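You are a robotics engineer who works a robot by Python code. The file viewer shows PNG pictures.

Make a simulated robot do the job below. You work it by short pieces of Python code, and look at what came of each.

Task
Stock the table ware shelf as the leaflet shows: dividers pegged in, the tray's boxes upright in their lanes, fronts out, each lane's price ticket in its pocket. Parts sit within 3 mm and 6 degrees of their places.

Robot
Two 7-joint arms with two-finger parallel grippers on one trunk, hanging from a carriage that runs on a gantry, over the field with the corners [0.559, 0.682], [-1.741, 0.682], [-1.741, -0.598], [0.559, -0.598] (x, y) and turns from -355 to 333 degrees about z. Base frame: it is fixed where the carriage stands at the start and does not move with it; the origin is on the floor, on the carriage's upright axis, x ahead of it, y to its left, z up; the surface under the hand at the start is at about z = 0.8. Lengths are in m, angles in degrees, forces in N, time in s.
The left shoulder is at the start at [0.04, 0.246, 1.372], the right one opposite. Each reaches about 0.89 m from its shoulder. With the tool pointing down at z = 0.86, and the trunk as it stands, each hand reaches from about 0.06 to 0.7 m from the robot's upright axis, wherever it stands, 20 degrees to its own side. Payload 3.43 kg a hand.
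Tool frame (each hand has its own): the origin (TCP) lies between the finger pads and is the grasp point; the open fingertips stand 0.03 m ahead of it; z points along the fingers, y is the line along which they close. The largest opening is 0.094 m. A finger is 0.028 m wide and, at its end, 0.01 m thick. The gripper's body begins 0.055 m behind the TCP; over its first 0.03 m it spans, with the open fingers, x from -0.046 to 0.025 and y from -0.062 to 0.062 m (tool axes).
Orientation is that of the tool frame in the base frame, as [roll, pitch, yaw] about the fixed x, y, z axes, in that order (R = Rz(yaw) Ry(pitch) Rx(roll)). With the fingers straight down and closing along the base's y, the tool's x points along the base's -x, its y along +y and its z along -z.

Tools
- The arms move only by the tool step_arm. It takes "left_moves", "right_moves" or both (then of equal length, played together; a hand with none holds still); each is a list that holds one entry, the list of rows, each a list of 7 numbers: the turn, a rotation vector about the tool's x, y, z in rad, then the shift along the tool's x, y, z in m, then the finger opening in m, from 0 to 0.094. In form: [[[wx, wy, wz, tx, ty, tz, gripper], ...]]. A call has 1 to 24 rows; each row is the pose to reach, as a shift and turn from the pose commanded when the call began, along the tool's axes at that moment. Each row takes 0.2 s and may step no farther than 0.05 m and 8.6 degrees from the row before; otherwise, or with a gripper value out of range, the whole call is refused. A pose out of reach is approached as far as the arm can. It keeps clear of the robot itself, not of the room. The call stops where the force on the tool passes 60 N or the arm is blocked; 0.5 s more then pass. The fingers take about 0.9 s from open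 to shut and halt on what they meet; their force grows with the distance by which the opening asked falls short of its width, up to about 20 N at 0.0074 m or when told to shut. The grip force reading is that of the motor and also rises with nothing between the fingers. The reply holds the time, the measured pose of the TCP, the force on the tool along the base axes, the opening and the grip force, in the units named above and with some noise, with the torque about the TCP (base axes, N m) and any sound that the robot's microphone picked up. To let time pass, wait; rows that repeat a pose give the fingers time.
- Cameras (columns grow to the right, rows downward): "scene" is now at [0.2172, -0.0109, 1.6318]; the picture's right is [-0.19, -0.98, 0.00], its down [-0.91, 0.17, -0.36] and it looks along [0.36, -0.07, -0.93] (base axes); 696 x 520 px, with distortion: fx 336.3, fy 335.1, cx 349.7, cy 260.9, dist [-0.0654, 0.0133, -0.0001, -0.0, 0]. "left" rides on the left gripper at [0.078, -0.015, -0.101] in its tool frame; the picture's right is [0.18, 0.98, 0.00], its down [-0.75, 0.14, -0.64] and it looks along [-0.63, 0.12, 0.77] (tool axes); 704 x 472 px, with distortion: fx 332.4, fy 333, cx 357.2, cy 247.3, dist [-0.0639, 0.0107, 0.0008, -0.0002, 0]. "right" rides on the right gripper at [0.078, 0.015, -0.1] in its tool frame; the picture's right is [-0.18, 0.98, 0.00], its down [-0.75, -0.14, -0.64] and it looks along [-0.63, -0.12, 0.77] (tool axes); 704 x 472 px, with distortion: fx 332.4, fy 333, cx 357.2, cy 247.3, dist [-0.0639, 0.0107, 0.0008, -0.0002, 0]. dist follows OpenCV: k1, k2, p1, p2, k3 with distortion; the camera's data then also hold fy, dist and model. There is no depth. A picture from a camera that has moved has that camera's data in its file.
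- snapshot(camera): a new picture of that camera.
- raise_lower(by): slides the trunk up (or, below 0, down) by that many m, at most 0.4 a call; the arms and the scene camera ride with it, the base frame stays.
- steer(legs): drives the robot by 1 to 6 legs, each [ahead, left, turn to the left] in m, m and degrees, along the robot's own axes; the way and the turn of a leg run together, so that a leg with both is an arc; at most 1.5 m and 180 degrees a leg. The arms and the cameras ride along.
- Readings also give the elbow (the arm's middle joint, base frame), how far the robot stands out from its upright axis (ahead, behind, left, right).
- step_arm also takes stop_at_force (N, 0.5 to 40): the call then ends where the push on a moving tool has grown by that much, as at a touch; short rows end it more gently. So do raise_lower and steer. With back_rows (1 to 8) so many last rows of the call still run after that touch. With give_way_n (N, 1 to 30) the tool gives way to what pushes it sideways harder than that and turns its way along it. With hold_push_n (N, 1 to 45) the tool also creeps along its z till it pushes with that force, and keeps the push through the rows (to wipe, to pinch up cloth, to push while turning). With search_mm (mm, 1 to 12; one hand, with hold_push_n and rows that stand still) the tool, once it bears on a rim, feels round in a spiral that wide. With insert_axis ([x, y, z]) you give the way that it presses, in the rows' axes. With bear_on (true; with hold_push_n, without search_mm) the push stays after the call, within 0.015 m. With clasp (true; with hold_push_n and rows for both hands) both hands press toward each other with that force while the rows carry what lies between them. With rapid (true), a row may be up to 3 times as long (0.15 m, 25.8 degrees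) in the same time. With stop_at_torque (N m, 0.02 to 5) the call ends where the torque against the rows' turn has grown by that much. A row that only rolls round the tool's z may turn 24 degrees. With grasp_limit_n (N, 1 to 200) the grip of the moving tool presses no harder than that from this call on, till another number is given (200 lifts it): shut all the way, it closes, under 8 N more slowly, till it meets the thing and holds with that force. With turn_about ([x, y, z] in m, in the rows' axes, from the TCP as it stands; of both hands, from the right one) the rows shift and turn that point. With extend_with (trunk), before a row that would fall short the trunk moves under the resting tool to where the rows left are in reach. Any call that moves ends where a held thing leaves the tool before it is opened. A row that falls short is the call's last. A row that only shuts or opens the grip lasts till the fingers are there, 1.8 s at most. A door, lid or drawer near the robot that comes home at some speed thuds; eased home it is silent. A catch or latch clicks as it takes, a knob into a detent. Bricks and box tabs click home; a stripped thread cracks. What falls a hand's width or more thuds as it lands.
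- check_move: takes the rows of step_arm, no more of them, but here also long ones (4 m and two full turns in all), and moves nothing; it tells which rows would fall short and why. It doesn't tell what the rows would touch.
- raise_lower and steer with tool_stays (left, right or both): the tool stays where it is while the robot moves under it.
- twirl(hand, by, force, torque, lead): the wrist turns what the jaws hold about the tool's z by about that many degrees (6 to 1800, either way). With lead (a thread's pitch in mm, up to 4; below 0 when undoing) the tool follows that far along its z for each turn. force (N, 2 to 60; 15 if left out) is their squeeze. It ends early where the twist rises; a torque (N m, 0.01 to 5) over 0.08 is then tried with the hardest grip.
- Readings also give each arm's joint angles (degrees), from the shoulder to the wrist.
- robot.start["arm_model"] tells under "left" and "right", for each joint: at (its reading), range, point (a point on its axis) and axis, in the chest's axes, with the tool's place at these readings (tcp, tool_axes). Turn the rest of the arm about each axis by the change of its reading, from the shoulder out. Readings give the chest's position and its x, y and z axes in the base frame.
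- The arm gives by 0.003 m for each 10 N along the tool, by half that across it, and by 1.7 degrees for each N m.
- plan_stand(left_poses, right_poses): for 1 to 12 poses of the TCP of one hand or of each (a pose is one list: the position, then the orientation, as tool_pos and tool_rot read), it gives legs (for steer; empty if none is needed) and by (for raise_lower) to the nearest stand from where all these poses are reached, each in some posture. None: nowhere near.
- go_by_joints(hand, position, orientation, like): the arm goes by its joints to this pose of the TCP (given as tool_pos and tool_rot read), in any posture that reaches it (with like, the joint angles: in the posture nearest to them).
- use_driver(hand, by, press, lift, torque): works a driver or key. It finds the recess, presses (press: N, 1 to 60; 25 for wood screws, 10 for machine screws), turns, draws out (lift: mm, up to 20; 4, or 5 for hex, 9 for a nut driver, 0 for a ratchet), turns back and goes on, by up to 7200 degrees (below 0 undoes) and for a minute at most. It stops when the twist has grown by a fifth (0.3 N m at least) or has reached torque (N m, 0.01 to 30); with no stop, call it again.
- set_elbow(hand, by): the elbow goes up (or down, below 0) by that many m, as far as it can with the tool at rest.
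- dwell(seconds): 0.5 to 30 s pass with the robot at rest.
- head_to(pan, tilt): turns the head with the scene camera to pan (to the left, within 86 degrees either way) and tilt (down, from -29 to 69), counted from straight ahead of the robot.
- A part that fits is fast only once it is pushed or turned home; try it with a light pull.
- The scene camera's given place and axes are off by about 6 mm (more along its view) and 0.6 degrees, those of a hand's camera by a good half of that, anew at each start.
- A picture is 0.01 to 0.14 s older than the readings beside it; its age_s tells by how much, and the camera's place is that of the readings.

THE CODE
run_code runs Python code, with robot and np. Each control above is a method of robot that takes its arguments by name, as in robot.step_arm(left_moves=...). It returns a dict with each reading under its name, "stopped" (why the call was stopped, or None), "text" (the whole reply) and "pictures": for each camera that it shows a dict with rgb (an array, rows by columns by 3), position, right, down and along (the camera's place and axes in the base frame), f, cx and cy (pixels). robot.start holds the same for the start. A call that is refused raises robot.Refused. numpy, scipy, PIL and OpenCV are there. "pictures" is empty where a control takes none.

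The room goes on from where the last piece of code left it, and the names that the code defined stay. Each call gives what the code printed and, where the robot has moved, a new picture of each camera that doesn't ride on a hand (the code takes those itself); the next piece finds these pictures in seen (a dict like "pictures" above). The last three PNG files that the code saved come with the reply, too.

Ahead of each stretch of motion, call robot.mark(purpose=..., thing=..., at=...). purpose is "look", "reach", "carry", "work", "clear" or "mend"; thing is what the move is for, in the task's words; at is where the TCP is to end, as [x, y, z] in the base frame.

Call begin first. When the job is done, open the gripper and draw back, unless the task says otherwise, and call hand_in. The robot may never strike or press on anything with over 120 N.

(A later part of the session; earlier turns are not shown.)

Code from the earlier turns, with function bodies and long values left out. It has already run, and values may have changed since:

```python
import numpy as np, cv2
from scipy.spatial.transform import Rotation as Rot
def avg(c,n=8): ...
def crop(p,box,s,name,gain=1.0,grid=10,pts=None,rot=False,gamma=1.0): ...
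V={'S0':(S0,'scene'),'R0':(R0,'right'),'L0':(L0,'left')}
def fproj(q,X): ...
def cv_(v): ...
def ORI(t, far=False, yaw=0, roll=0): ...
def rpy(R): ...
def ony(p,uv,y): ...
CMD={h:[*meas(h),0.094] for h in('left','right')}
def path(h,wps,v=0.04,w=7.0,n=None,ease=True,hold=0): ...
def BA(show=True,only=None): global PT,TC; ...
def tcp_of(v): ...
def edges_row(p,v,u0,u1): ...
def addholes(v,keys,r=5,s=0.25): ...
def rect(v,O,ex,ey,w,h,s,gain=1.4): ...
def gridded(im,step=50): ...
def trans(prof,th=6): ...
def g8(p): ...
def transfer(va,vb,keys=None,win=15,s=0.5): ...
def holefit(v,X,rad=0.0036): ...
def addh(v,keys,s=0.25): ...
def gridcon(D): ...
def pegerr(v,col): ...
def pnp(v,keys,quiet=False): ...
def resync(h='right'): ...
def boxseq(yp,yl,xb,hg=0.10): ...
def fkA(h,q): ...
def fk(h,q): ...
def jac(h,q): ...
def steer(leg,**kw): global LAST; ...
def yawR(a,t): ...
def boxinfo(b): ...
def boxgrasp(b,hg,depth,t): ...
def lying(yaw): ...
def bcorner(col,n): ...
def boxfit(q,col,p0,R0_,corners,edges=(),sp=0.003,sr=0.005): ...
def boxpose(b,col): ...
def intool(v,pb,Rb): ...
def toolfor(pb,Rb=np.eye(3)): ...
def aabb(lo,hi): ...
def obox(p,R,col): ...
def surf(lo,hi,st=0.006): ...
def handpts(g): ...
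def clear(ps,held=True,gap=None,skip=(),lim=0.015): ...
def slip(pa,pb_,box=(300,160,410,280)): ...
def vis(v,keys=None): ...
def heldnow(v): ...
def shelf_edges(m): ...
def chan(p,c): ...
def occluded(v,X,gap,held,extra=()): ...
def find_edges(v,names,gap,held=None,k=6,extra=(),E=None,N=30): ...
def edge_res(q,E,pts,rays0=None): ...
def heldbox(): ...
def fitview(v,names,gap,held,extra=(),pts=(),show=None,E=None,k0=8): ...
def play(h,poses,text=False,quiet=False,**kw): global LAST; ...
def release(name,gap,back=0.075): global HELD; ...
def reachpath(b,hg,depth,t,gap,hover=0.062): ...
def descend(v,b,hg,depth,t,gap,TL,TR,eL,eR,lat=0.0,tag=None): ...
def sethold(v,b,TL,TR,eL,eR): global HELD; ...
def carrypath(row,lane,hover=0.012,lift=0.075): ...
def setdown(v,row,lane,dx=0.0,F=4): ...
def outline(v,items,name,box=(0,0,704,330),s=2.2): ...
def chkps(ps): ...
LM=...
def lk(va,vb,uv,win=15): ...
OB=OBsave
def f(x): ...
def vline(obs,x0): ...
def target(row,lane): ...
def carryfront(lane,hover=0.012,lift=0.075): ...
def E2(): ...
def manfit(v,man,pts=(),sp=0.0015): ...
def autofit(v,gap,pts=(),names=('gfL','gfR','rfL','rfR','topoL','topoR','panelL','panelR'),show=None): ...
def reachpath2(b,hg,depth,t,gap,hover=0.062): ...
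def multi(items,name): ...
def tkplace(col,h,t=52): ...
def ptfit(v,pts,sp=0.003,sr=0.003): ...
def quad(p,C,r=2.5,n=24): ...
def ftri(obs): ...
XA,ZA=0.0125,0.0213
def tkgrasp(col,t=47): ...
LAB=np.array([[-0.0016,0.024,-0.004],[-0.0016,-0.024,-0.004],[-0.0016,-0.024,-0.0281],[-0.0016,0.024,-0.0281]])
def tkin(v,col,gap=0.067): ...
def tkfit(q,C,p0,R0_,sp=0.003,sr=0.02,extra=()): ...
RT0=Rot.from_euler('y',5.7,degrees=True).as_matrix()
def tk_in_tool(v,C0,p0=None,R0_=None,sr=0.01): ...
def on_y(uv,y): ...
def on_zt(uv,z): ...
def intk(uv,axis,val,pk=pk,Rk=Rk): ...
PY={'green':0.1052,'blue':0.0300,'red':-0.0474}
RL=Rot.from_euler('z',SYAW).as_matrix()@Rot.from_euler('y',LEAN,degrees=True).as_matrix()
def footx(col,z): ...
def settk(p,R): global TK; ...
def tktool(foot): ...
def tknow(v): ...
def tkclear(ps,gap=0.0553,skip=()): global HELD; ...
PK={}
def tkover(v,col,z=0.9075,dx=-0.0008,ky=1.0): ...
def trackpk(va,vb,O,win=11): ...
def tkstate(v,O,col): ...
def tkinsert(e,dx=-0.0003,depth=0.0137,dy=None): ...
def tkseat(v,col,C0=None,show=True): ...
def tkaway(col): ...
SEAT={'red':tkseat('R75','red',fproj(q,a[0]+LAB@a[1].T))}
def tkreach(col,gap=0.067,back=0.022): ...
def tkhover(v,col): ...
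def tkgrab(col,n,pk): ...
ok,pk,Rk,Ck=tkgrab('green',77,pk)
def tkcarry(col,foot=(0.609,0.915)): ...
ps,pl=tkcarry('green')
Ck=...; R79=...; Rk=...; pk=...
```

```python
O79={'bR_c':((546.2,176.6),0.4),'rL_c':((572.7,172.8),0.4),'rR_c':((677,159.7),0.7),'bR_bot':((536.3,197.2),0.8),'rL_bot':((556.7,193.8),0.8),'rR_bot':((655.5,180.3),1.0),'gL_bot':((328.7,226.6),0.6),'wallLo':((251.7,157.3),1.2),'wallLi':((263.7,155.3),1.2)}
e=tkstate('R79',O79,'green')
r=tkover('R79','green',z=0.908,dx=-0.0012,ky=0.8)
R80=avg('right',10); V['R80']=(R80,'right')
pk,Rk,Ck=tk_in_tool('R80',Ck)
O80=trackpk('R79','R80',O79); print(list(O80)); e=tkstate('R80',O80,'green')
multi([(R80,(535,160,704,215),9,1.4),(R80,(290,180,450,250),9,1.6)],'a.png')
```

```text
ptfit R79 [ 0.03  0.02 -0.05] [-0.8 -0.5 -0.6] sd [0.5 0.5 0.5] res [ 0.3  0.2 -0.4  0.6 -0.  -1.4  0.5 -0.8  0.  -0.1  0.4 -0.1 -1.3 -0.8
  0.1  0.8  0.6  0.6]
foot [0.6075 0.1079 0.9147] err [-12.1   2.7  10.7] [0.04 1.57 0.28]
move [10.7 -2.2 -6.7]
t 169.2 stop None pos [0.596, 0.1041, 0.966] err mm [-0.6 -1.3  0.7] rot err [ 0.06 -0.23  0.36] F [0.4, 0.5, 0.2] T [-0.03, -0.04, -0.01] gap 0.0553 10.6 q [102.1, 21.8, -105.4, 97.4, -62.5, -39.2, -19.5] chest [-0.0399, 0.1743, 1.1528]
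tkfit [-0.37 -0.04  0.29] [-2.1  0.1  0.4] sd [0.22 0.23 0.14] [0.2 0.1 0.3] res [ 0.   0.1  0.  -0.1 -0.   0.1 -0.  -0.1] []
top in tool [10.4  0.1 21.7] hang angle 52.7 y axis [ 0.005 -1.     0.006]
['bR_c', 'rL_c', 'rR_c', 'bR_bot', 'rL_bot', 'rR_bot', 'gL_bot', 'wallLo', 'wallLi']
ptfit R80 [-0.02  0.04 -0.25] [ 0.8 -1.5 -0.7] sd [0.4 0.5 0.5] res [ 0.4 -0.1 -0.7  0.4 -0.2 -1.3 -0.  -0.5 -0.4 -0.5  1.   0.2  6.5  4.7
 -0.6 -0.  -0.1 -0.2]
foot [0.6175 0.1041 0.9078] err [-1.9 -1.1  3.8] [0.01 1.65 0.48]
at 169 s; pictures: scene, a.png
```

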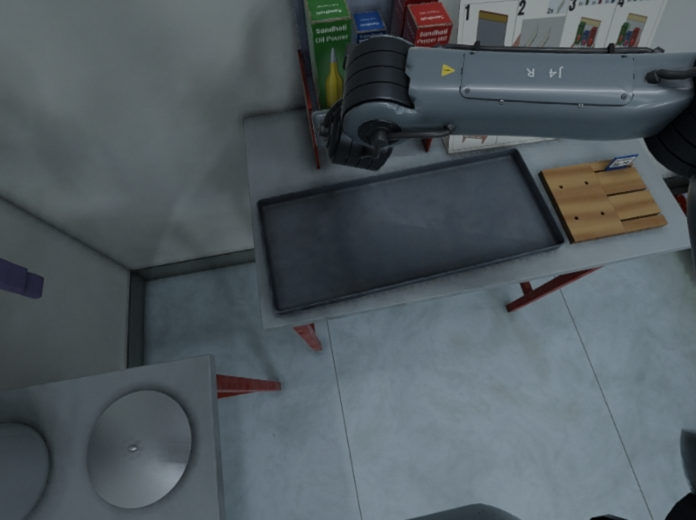

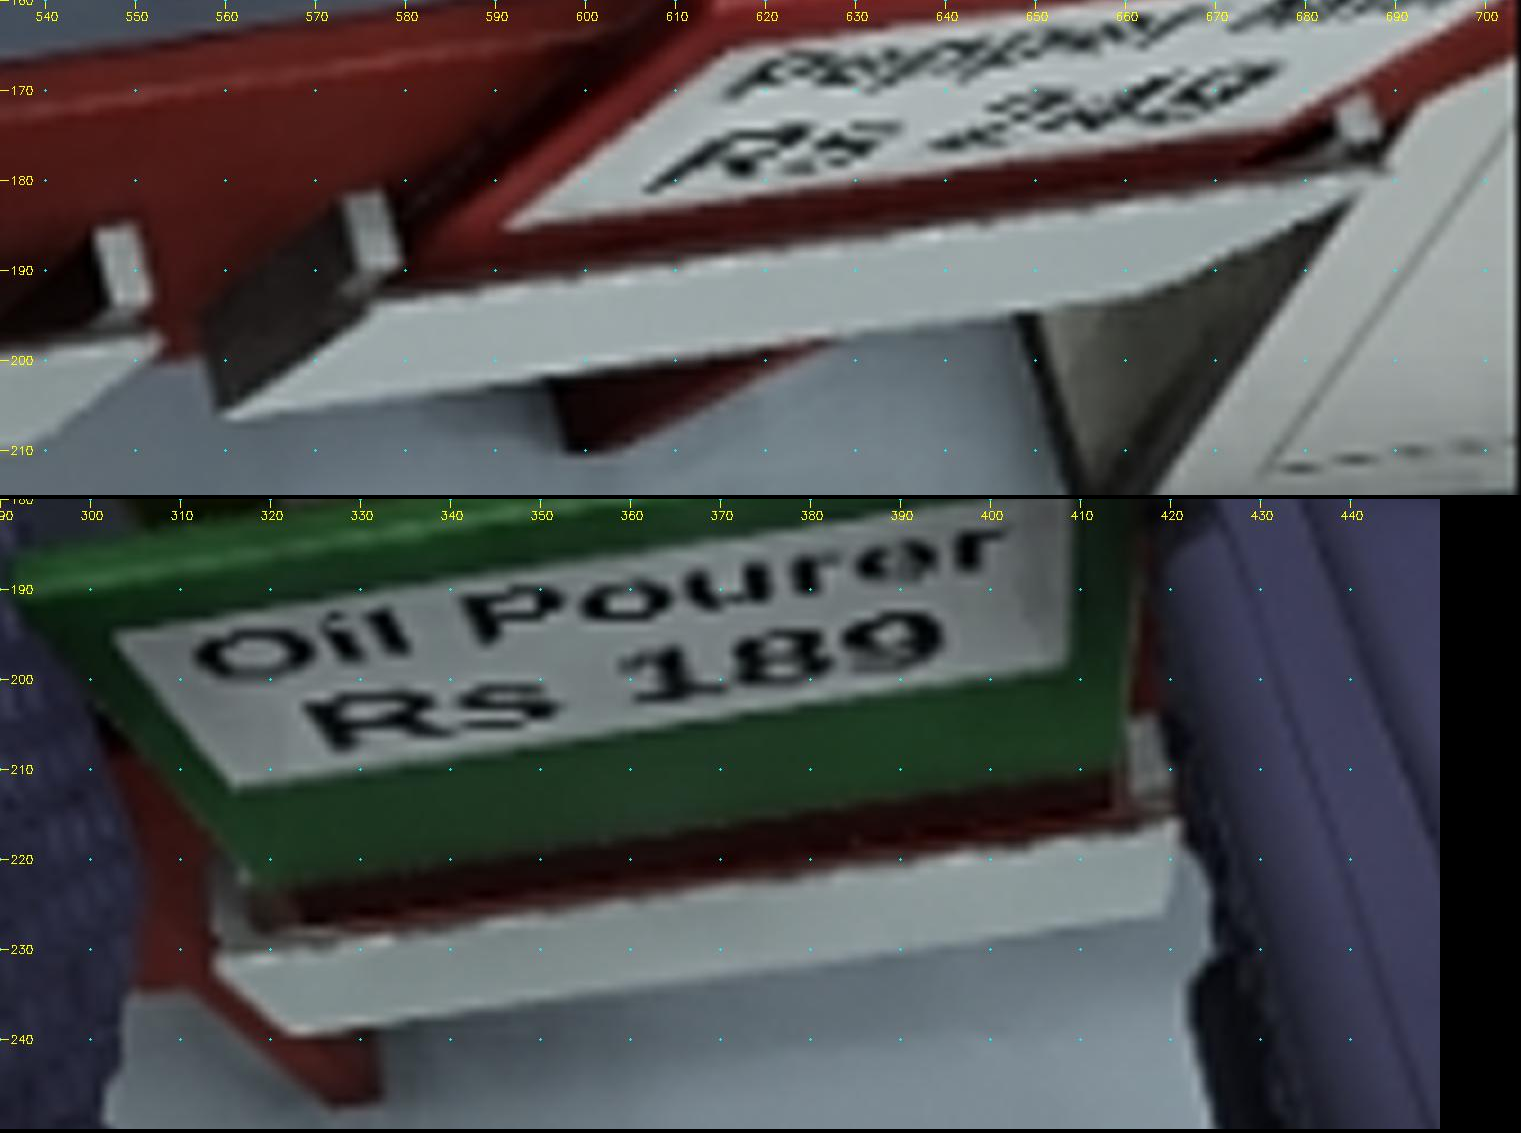

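```python
O80['gL_bot']=((322.5,239.8),0.6); O80['gL_lip']=((313.5,231.4),0.6); O80['gR_c']=((417.5,208.3),0.5); O80['gR_bot']=((419.8,226),0.6); O80['gR_lip']=((421,215.7),0.7)
e=tkstate('R80',O80,'green')
r=tkinsert(e,dx=-0.0006,dy=-0.5*e[1])
R81=avg('right',10); V['R81']=(R81,'right')
pk,Rk,Ck=tk_in_tool('R81',Ck)
for k in('gL_lip','gR_c','gR_lip','gR_bot'): O80.pop(k)
O81=trackpk('R80','R81',O80); print(list(O81)); e=tkstate('R81',O81,'green')
crop(R81,(240,130,480,270),6,'b.png',1.7,pts=[u for u,_ in O81.values()])
```

```text
ptfit R80 [ 0.05  0.01 -0.11] [ 0.9 -1.3 -0.3] sd [0.4 0.4 0.4] res [ 0.7  0.1 -0.5  0.4 -0.3 -1.7  0.2 -0.4 -0.2 -0.5  1.  -0.  -0.9 -1.
  0.1  0.8  0.6  0.6 -0.1  0.3  0.3 -0.  -0.6 -0.6  0.1  0.9]
foot [0.6177 0.1044 0.9082] err [-1.7 -0.8  4.2] [0.06 1.59 0.34]
move [  0.5   0.4 -17.9]
t 170.8 stop None pos [0.5976, 0.1054, 0.9472] err mm [ 1.1  0.9 -0.9] rot err [ 0.06 -0.23  0.36] F [-0.2, 0.4, -0.3] T [-0.02, 0.05, 0.02] gap 0.0553 11.7 q [100.4, 21.5, -106.4, 96.7, -60.5, -40.7, -20.4] chest [-0.0398, 0.1743, 1.1528]
tkfit [-0.38 -0.08  0.25] [-2.1  0.1  0.4] sd [0.22 0.23 0.14] [0.2 0.1 0.3] res [-0.   0.1  0.  -0.1 -0.1  0.1  0.  -0.1] []
top in tool [10.4  0.1 21.7] hang angle 52.8 y axis [ 0.004 -1.     0.007]
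['bR_c', 'rL_c', 'bR_bot', 'rL_bot', 'rR_bot', 'gL_bot', 'wallLo', 'wallLi']
ptfit R81 [ 0.04  0.05 -0.07] [-0.7 -1.7 -0.8] sd [0.4 0.5 0.4] res [ 0.6  0.4 -0.7  0.  -0.2 -0.4 -0.2 -0.5  3.5 -0.7 -0.6 -0.5  0.1  1.1
  0.4  0.4]
foot [0.6187 0.1056 0.89  ] err [ -0.1   0.4 -14. ] [0.05 1.52 0.3 ]
at 171 s; pictures: scene, b.png
```

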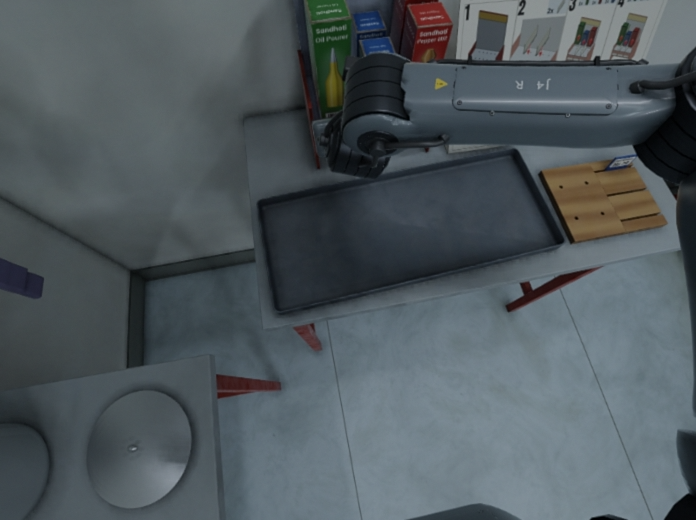

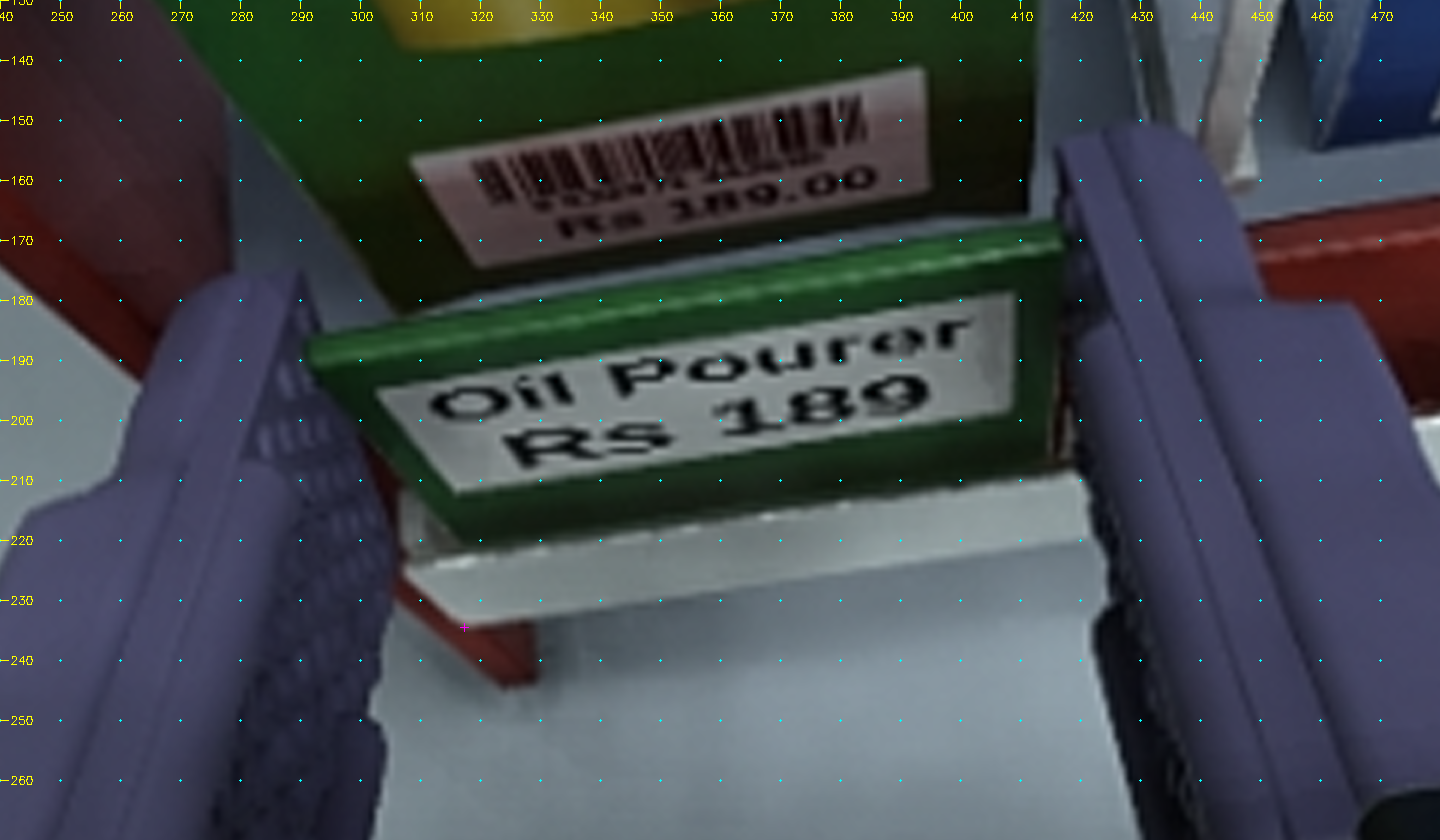

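```python
resync(); p,R,g=CMD['right']
robot.mark(purpose='clear',thing='green price ticket (Oil Pourer)',at=(p+[-0.03,0,0.025]).tolist())
r=play('right',[(p,R,0.0592)])
R82=avg('right',10); V['R82']=(R82,'right')
O81.pop('rR_bot',None); O82=trackpk('R81','R82',O81); ptfit('R82',[(PK[k],uv,s_) for k,(uv,s_) in O82.items()],sr=0.002)
def seatguess(v,col): return fproj(cv_(v),np.array([0.6204,PY[col],0.9346])+LAB@RL.T)
a=tkseat('R82','green',seatguess('R82','green'))
crop(R82,(240,130,480,270),6,'a.png',1.7,pts=a[2])
if a[0][2]<0.937 and 0<rpy(a[1])[1]<4:
    r=tkaway('green')
    R83=avg('right',10); V['R83']=(R83,'right')
    O83=trackpk('R82','R83',O82); ptfit('R83',[(PK[k],uv,s_) for k,(uv,s_) in O83.items()],sr=0.002)
    SEAT['green']=tkseat('R83','green',fproj(cv_('R83'),a[0]+LAB@a[1].T))
    crop(R83,(220,60,704,260),3.2,'b.png',1.6,pts=list(SEAT['green'][2])+[u for u,_ in O83.values()],grid=20)
```

```text
t 172.1 stop None pos [0.5979, 0.105, 0.9477] err mm [ 0.3 -0.4  0.5] rot err [-0.19 -0.34  0.45] F [-0.7, -0.9, -0.1] T [-0.01, 0.02, 0.01] gap 0.0615 0.1 q [100.5, 21.6, -106.5, 96.7, -60.3, -40.7, -20.8] chest [-0.0398, 0.1743, 1.1528]
ptfit R82 [ 0.04  0.   -0.03] [-0.3 -1.1 -1.1] sd [0.4 0.4 0.4] res [ 0.9  0.1 -0.3  0.1 -0.3 -0.4 -0.  -0.6 -0.6 -0.7 -0.   1.   0.3  0.4]
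tkfit [-0.09 -0.36  0.1 ] [ 0.   0.4 -1.5] sd [0.24 0.25 0.15] [0.1 0.1 0.3] res [-0.1 -0.1  0.1  0.1 -0.1 -0.1  0.2  0.1] []
green top [0.6203 0.1056 0.9355] foot [0.6189 0.1055 0.8835] rpy [-0.1  1.6  0. ]
t 173.7 stop None pos [0.5682, 0.1061, 0.9733] err mm [0.3 1.1 0.6] rot err [-0.06  0.17  0.61] F [0.2, -0.1, -0.7] T [-0.01, 0.01, 0.04] gap 0.0669 0.0 q [102.9, 22.5, -103.5, 103.1, -68.5, -40.0, -13.5] chest [-0.0399, 0.1743, 1.1528]
ptfit R83 [ 0.02 -0.    0.  ] [ 0.1 -0.5 -0.4] sd [0.5 0.5 0.5] res [ 0.2 -0.1 -0.6  0.4  1.3 -0.9  0.6 -0.1 -1.8 -0.3  0.3  0.2  0.4  0.4]
tkfit [ 0.47 -0.1   0.14] [ 0.1  0.3 -1.6] sd [0.29 0.31 0.21] [0.2 0.1 0.4] res [-0. -0.  0.  0. -0. -0.  0.  0.] []
green top [0.6204 0.1055 0.9354] foot [0.6187 0.1059 0.8834] rpy [0.5 1.9 0.1]
at 174 s; pictures: scene, a.png, b.png
```

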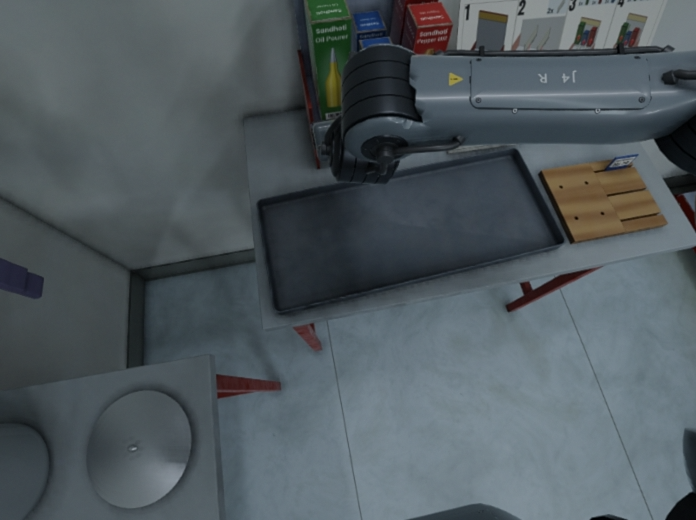

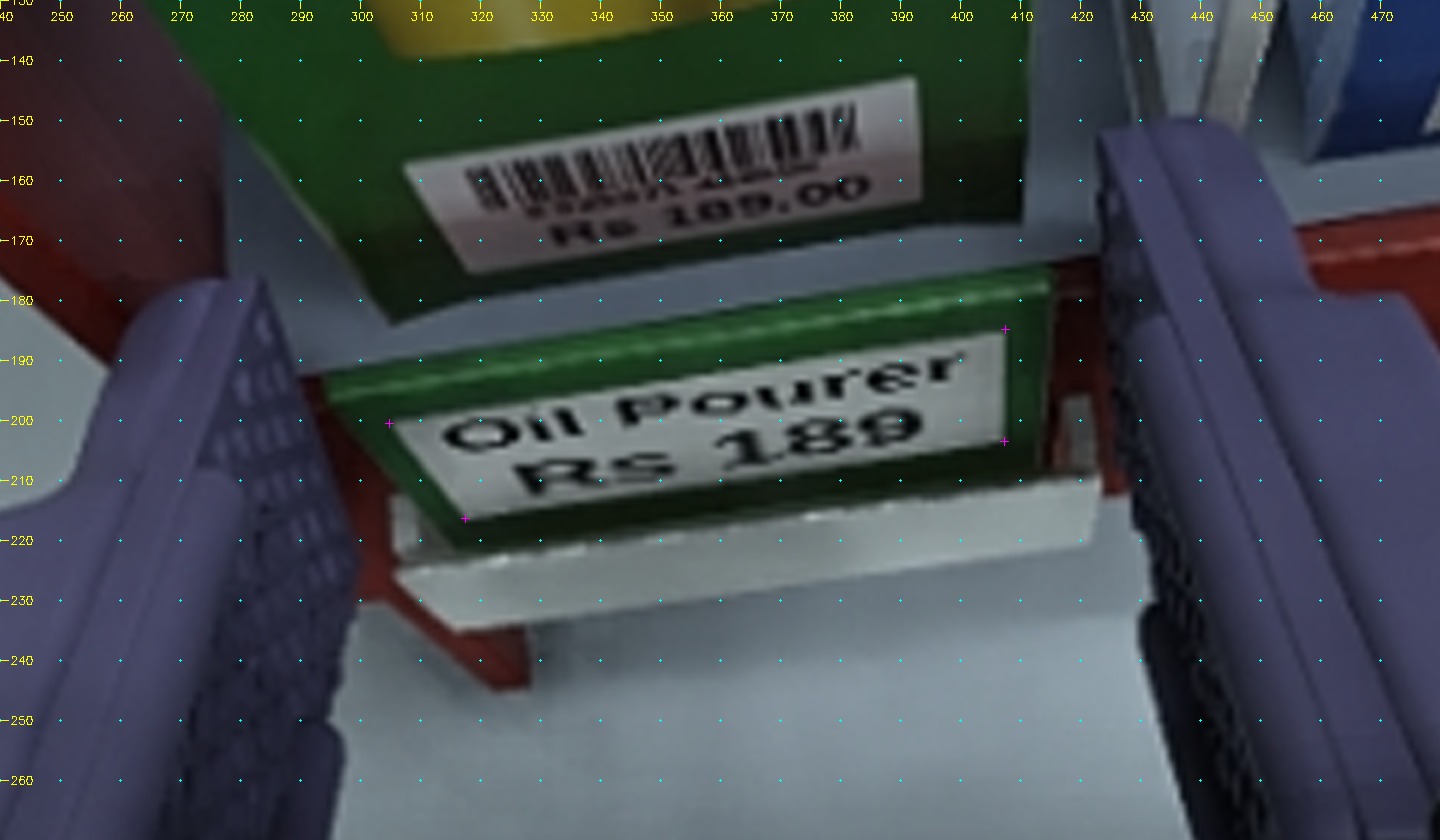

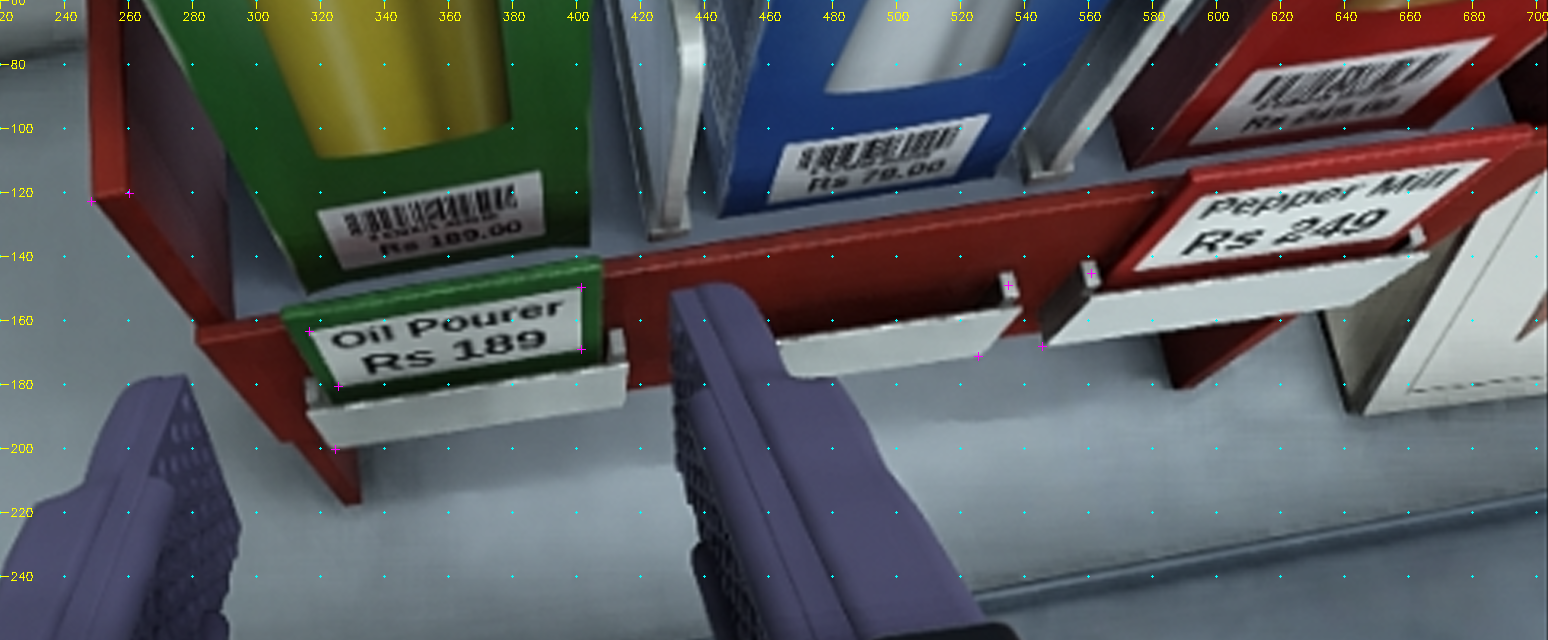

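```python
q=cv_('R83'); print('divider front',ony(q,[(431.5,131),(436.5,74)],0.064).round(4),ony(q,[(551,112),(580,66)],-0.004).round(4))
OB['tk_green']=(np.array([0.6195,PY['green'],0.909]),np.eye(3),np.array([0.0025,0.028,0.026]))
resync(); ps,g,Rg=tkreach('blue'); print(len(ps),np.array([p_[0] for p_ in ps]).round(3).tolist()); clear(ps,held=False,lim=0.03)
if chkps(ps):
    robot.mark(purpose='reach',thing='blue price ticket (Salt Shaker)',at=g.tolist())
    r=play('right',ps)
    R84=avg('right',10); V['R84']=(R84,'right')
    Ck=tkhover('R84','blue'); pk,Rk,Ck=tk_in_tool('R84',Ck,p0=np.array([XA,0,ZA+0.022]),R0_=ORI(47,1).T@RT0)
    crop(R84,(0,0,704,472),2,'a.png',1.4,pts=Ck,grid=0)
```

```text
divider front [[0.6262 0.064  0.9327]
 [0.6318 0.064  0.9715]] [[ 0.6305 -0.004   0.9261]
 [ 0.633  -0.004   0.9599]]
19 [[0.562, 0.088, 0.972], [0.549, 0.051, 0.97], [0.537, 0.015, 0.967], [0.525, -0.022, 0.964], [0.514, -0.059, 0.96], [0.504, -0.096, 0.957], [0.494, -0.133, 0.953], [0.485, -0.17, 0.949], [0.476, -0.208, 0.945], [0.466, -0.248, 0.941], [0.456, -0.288, 0.937], [0.448, -0.327, 0.933], [0.44, -0.366, 0.927], [0.434, -0.402, 0.921], [0.431, -0.436, 0.912], [0.438, -0.469, 0.898], [0.455, -0.48, 0.882], [0.464, -0.48, 0.873], [0.464, -0.48, 0.873]]
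clearances: {'fing-t_blue': (np.float64(15.4), 18), 'fing-sideL': (np.float64(25.6), 1), 'fing-board': (np.float64(27.2), 18)}
every row is in reach
t 177.7 stop None pos [0.4664, -0.4824, 0.8726] err mm [ 2.4 -2.9 -0.8] rot err [-0.06 -0.5   0.63] F [-0.5, -0.1, 0.3] T [0.0, -0.01, 0.03] gap 0.0669 0.0 q [98.1, 94.2, -115.2, 87.0, -25.7, 5.7, -95.0] chest [-0.0393, 0.1747, 1.1508]
ptfit R84 [-0.04  0.03 -0.03] [-1.9 -1.2 -2.8] sd [0.4 0.4 0.5] res [ 0.1 -0.  -0.4 -0.7  0.1  0.3  0.3  0.5]
tkfit [-0.26 -0.15  0.46] [ 0.5 -2.   0.4] sd [0.25 0.25 0.14] [0.2 0.1 0.4] res [ 0.   0.1  0.  -0.   0.  -0.  -0.  -0. ] []
top in tool [13.  -2.  43.7] hang angle 52.8 y axis [ 0.008 -1.     0.005]
at 178 s; pictures: scene, a.png
```

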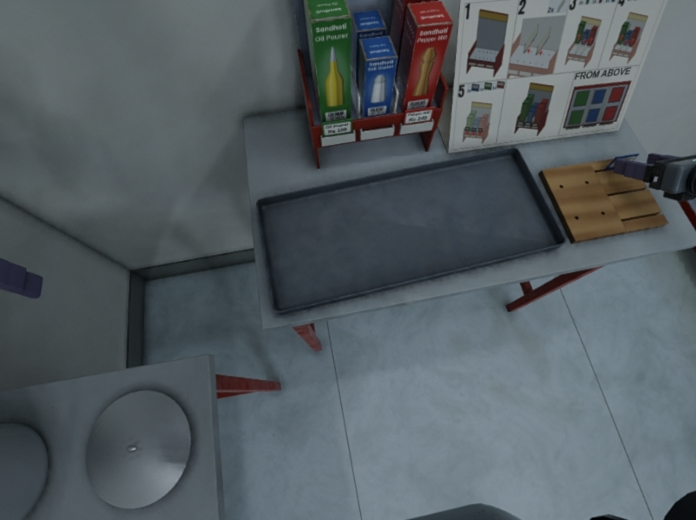

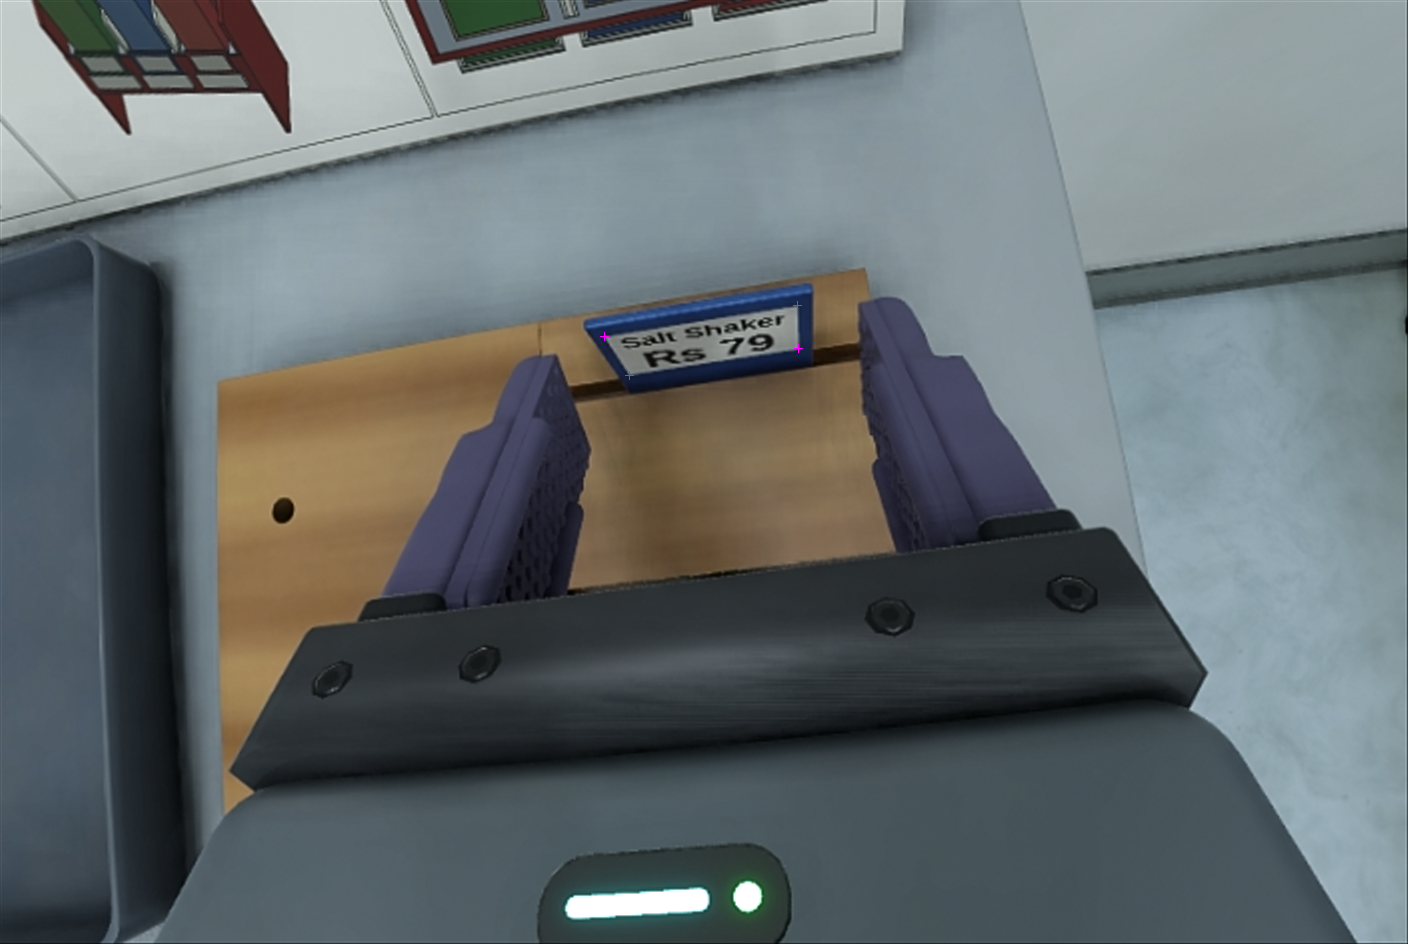

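```python
ok,pk,Rk,Ck=tkgrab('blue',85,pk*[1,0.7,1]-[0.0014,0,0.0004]); print(ok)
crop(V['R86' if ok else 'R85'][0],(230,110,500,310),5,'a.png',1.4,pts=Ck)
```

```text
t 178.7 stop None pos [0.4839, -0.4797, 0.8575] err mm [1.4 1.3 0.3] rot err [-0.06 -0.5   0.73] F [0.7, -0.3, 0.5] T [-0.01, -0.04, -0.02] gap 0.0669 0.1 q [95.9, 90.2, -117.0, 84.0, -21.6, 6.1, -92.9] chest [-0.0391, 0.1749, 1.1508]
ptfit R85 [-0.02 -0.01  0.  ] [-0.8 -1.5 -0.3] sd [0.3 0.3 0.4] res [-0.1  0.   0.6 -0.5 -1.1  0.6  0.3  0. ]
tkfit [-0.49 -0.2   0.28] [-0.1  1.3 -0.9] sd [0.22 0.22 0.14] [0.2 0.1 0.3] res [-0.1  0.1  0.1 -0.1 -0.2  0.1  0.1 -0.1] []
top in tool [12.4  1.3 20.4] hang angle 52.9 y axis [ 0.005 -1.     0.009]
t 179.8 stop None pos [0.4841, -0.4799, 0.8578] err mm [1.6 1.1 0.6] rot err [-0.14  0.2   0.35] F [0.8, 0.1, 0.6] T [-0.01, -0.02, 0.02] gap 0.0554 11.0 q [96.0, 90.0, -116.8, 83.7, -22.4, 6.2, -92.8] chest [-0.0392, 0.1748, 1.1508]
tkfit [-0.36 -0.5   0.64] [ 0.1  0.1 -1.2] sd [0.22 0.22 0.13] [0.2 0.1 0.3] res [ 0.   0.1  0.  -0.1  0.   0.  -0.  -0.1] []
top in tool [12.6  0.1 20.1] hang angle 53.2 y axis [ 0.011 -1.     0.006]
True
at 180 s; pictures: scene, a.png
```

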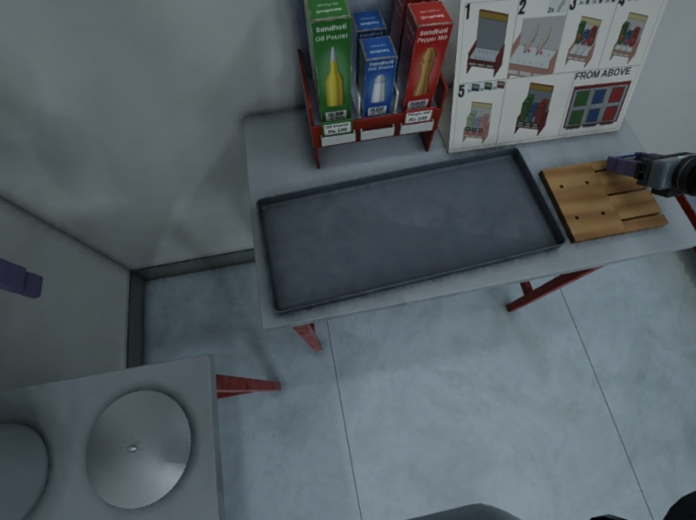

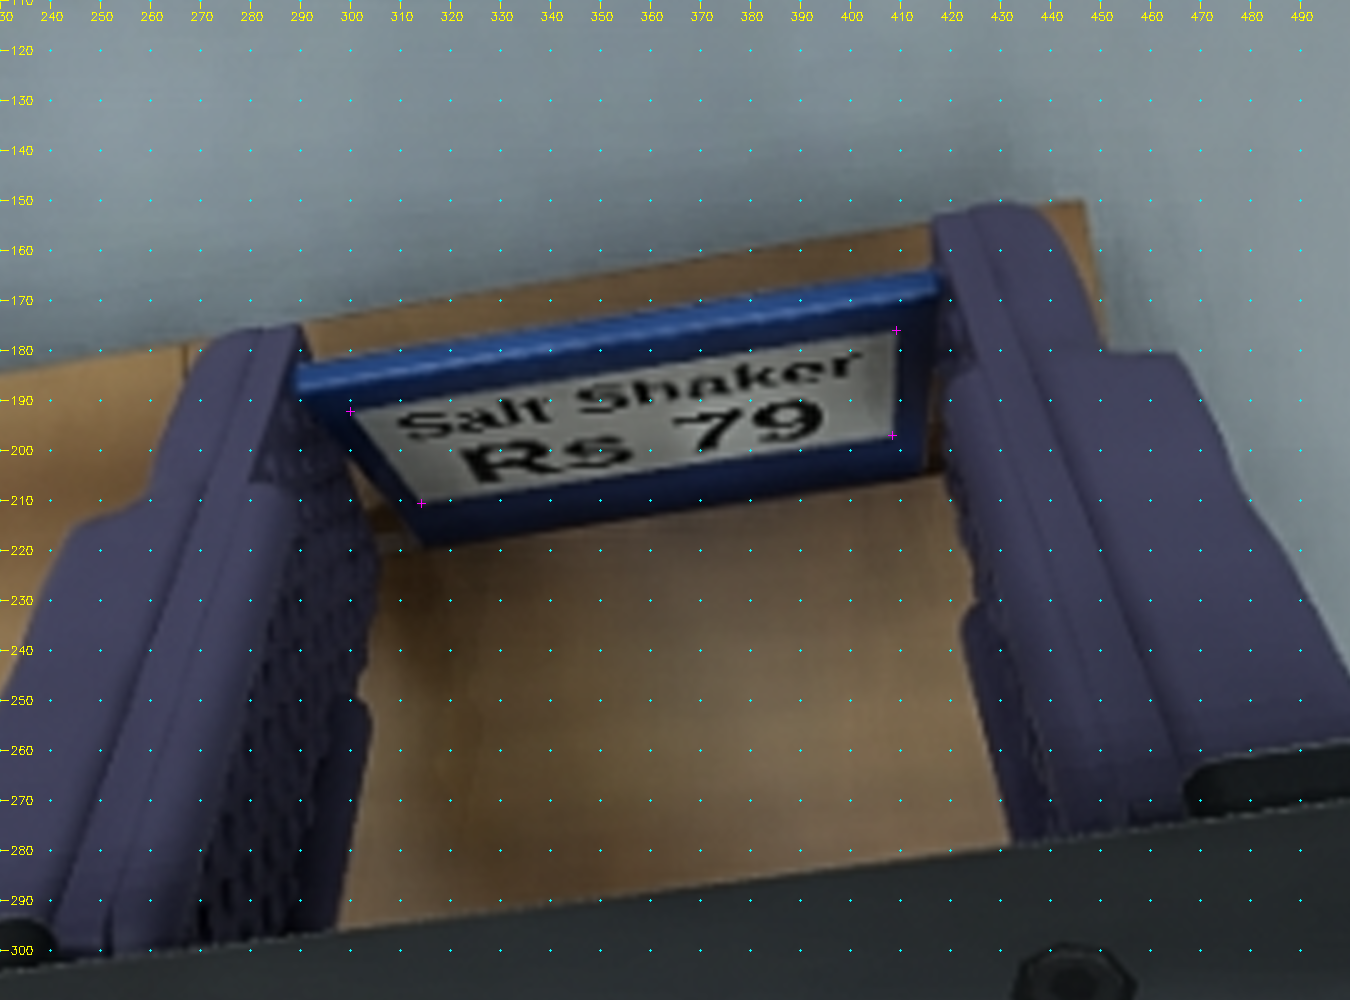

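```python
settk(pk,Rk); OB.pop('t_blue'); resync(); ps,pl=tkcarry('blue'); print(len(ps),np.array([p_[0] for p_ in ps]).round(3).tolist()); tkclear(ps,skip=('board','table'))
if chkps(ps):
    robot.mark(purpose='carry',thing='blue price ticket (Salt Shaker)',at=pl.tolist())
    r=play('right',ps)
    R87=avg('right',10); V['R87']=(R87,'right')
    pk,Rk,Ck=tk_in_tool('R87',Ck)
    crop(R87,(0,0,704,472),2,'b.png',1.3,grid=0)
    ks=[k for k in PK if k[-2:]=='_c' or 'bot' in k or 'wall' in k]; P=fproj(cv_('R87'),np.array([PK[k] for k in ks])); print(dict(zip(ks,P.round(1).tolist())))
    multi([(R87,(180,205,350,255),9,1.5),(R87,(400,165,570,225),9,1.5)],'a.png')
```

```text
20 [[0.484, -0.48, 0.862], [0.485, -0.48, 0.871], [0.487, -0.48, 0.886], [0.488, -0.469, 0.904], [0.492, -0.444, 0.929], [0.496, -0.412, 0.942], [0.501, -0.375, 0.953], [0.507, -0.335, 0.961], [0.512, -0.294, 0.968], [0.518, -0.253, 0.973], [0.523, -0.214, 0.976], [0.527, -0.174, 0.978], [0.53, -0.134, 0.981], [0.534, -0.094, 0.983], [0.539, -0.055, 0.984], [0.546, -0.018, 0.985], [0.56, 0.02, 0.983], [0.579, 0.031, 0.977], [0.589, 0.031, 0.969], [0.589, 0.031, 0.969]]
clearances: {'held-rail': (np.float64(8.2), 19), 'fing-d2': (np.float64(8.7), 19), 'fing-d1': (np.float64(9.0), 19), 'held-pockets': (np.float64(9.1), 19), 'held-floor': (np.float64(9.5), 19), 'fing-blue_front': (np.float64(12.1), 19), 'fing-green_front': (np.float64(13.7), 19), 'fing-tk_green': (np.float64(15.4), 19), 'fing-red_front': (np.float64(15.8), 19), 'held-d1': (np.float64(16.0), 19), 'held-d2': (np.float64(16.6), 19), 'fing-tk_red': (np.float64(18.2), 19), 'held-tk_green': (np.float64(18.6), 19), 'held-blue_front': (np.float64(19.0), 19)}
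every row is in reach
t 184.0 stop None pos [0.5846, 0.0323, 0.9691] err mm [-4.7  1.2  0.4] rot err [ 0.   -0.2   0.48] F [-0.4, -0.4, -0.7] T [0.03, 0.03, -0.02] gap 0.0554 11.0 q [104.5, 34.2, -107.6, 106.5, -58.4, -39.3, -24.7] chest [-0.0386, 0.1752, 1.1502]
tkfit [-0.25 -0.55  0.63] [ 0.1  0.1 -1.1] sd [0.22 0.22 0.13] [0.2 0.1 0.3] res [ 0.   0.1 -0.  -0.   0.  -0.  -0.  -0.1] []
top in tool [12.6  0.1 20.2] hang angle 53.2 y axis [ 0.011 -1.     0.004]
{'rL_bot': [443.4, 206.3], 'rR_bot': [542.7, 192.7], 'bL_bot': [328.8, 222.6], 'bR_bot': [423.6, 209.1], 'gL_bot': [226.2, 237.6], 'gR_bot': [313.4, 224.8], 'rL_c': [448.2, 186.8], 'rR_c': [552.9, 172.1], 'bL_c': [322.5, 205.3], 'bR_c': [422.3, 190.6], 'gL_c': [211.1, 222.5], 'gR_c': [301.9, 208.5], 'wallRo': [652.9, 87.3], 'wallRi': [638.3, 89.3], 'wallLo': [107.7, 179.3], 'wallLi': [118.3, 177.1]}
at 184 s; pictures: scene, b.png, a.png
```

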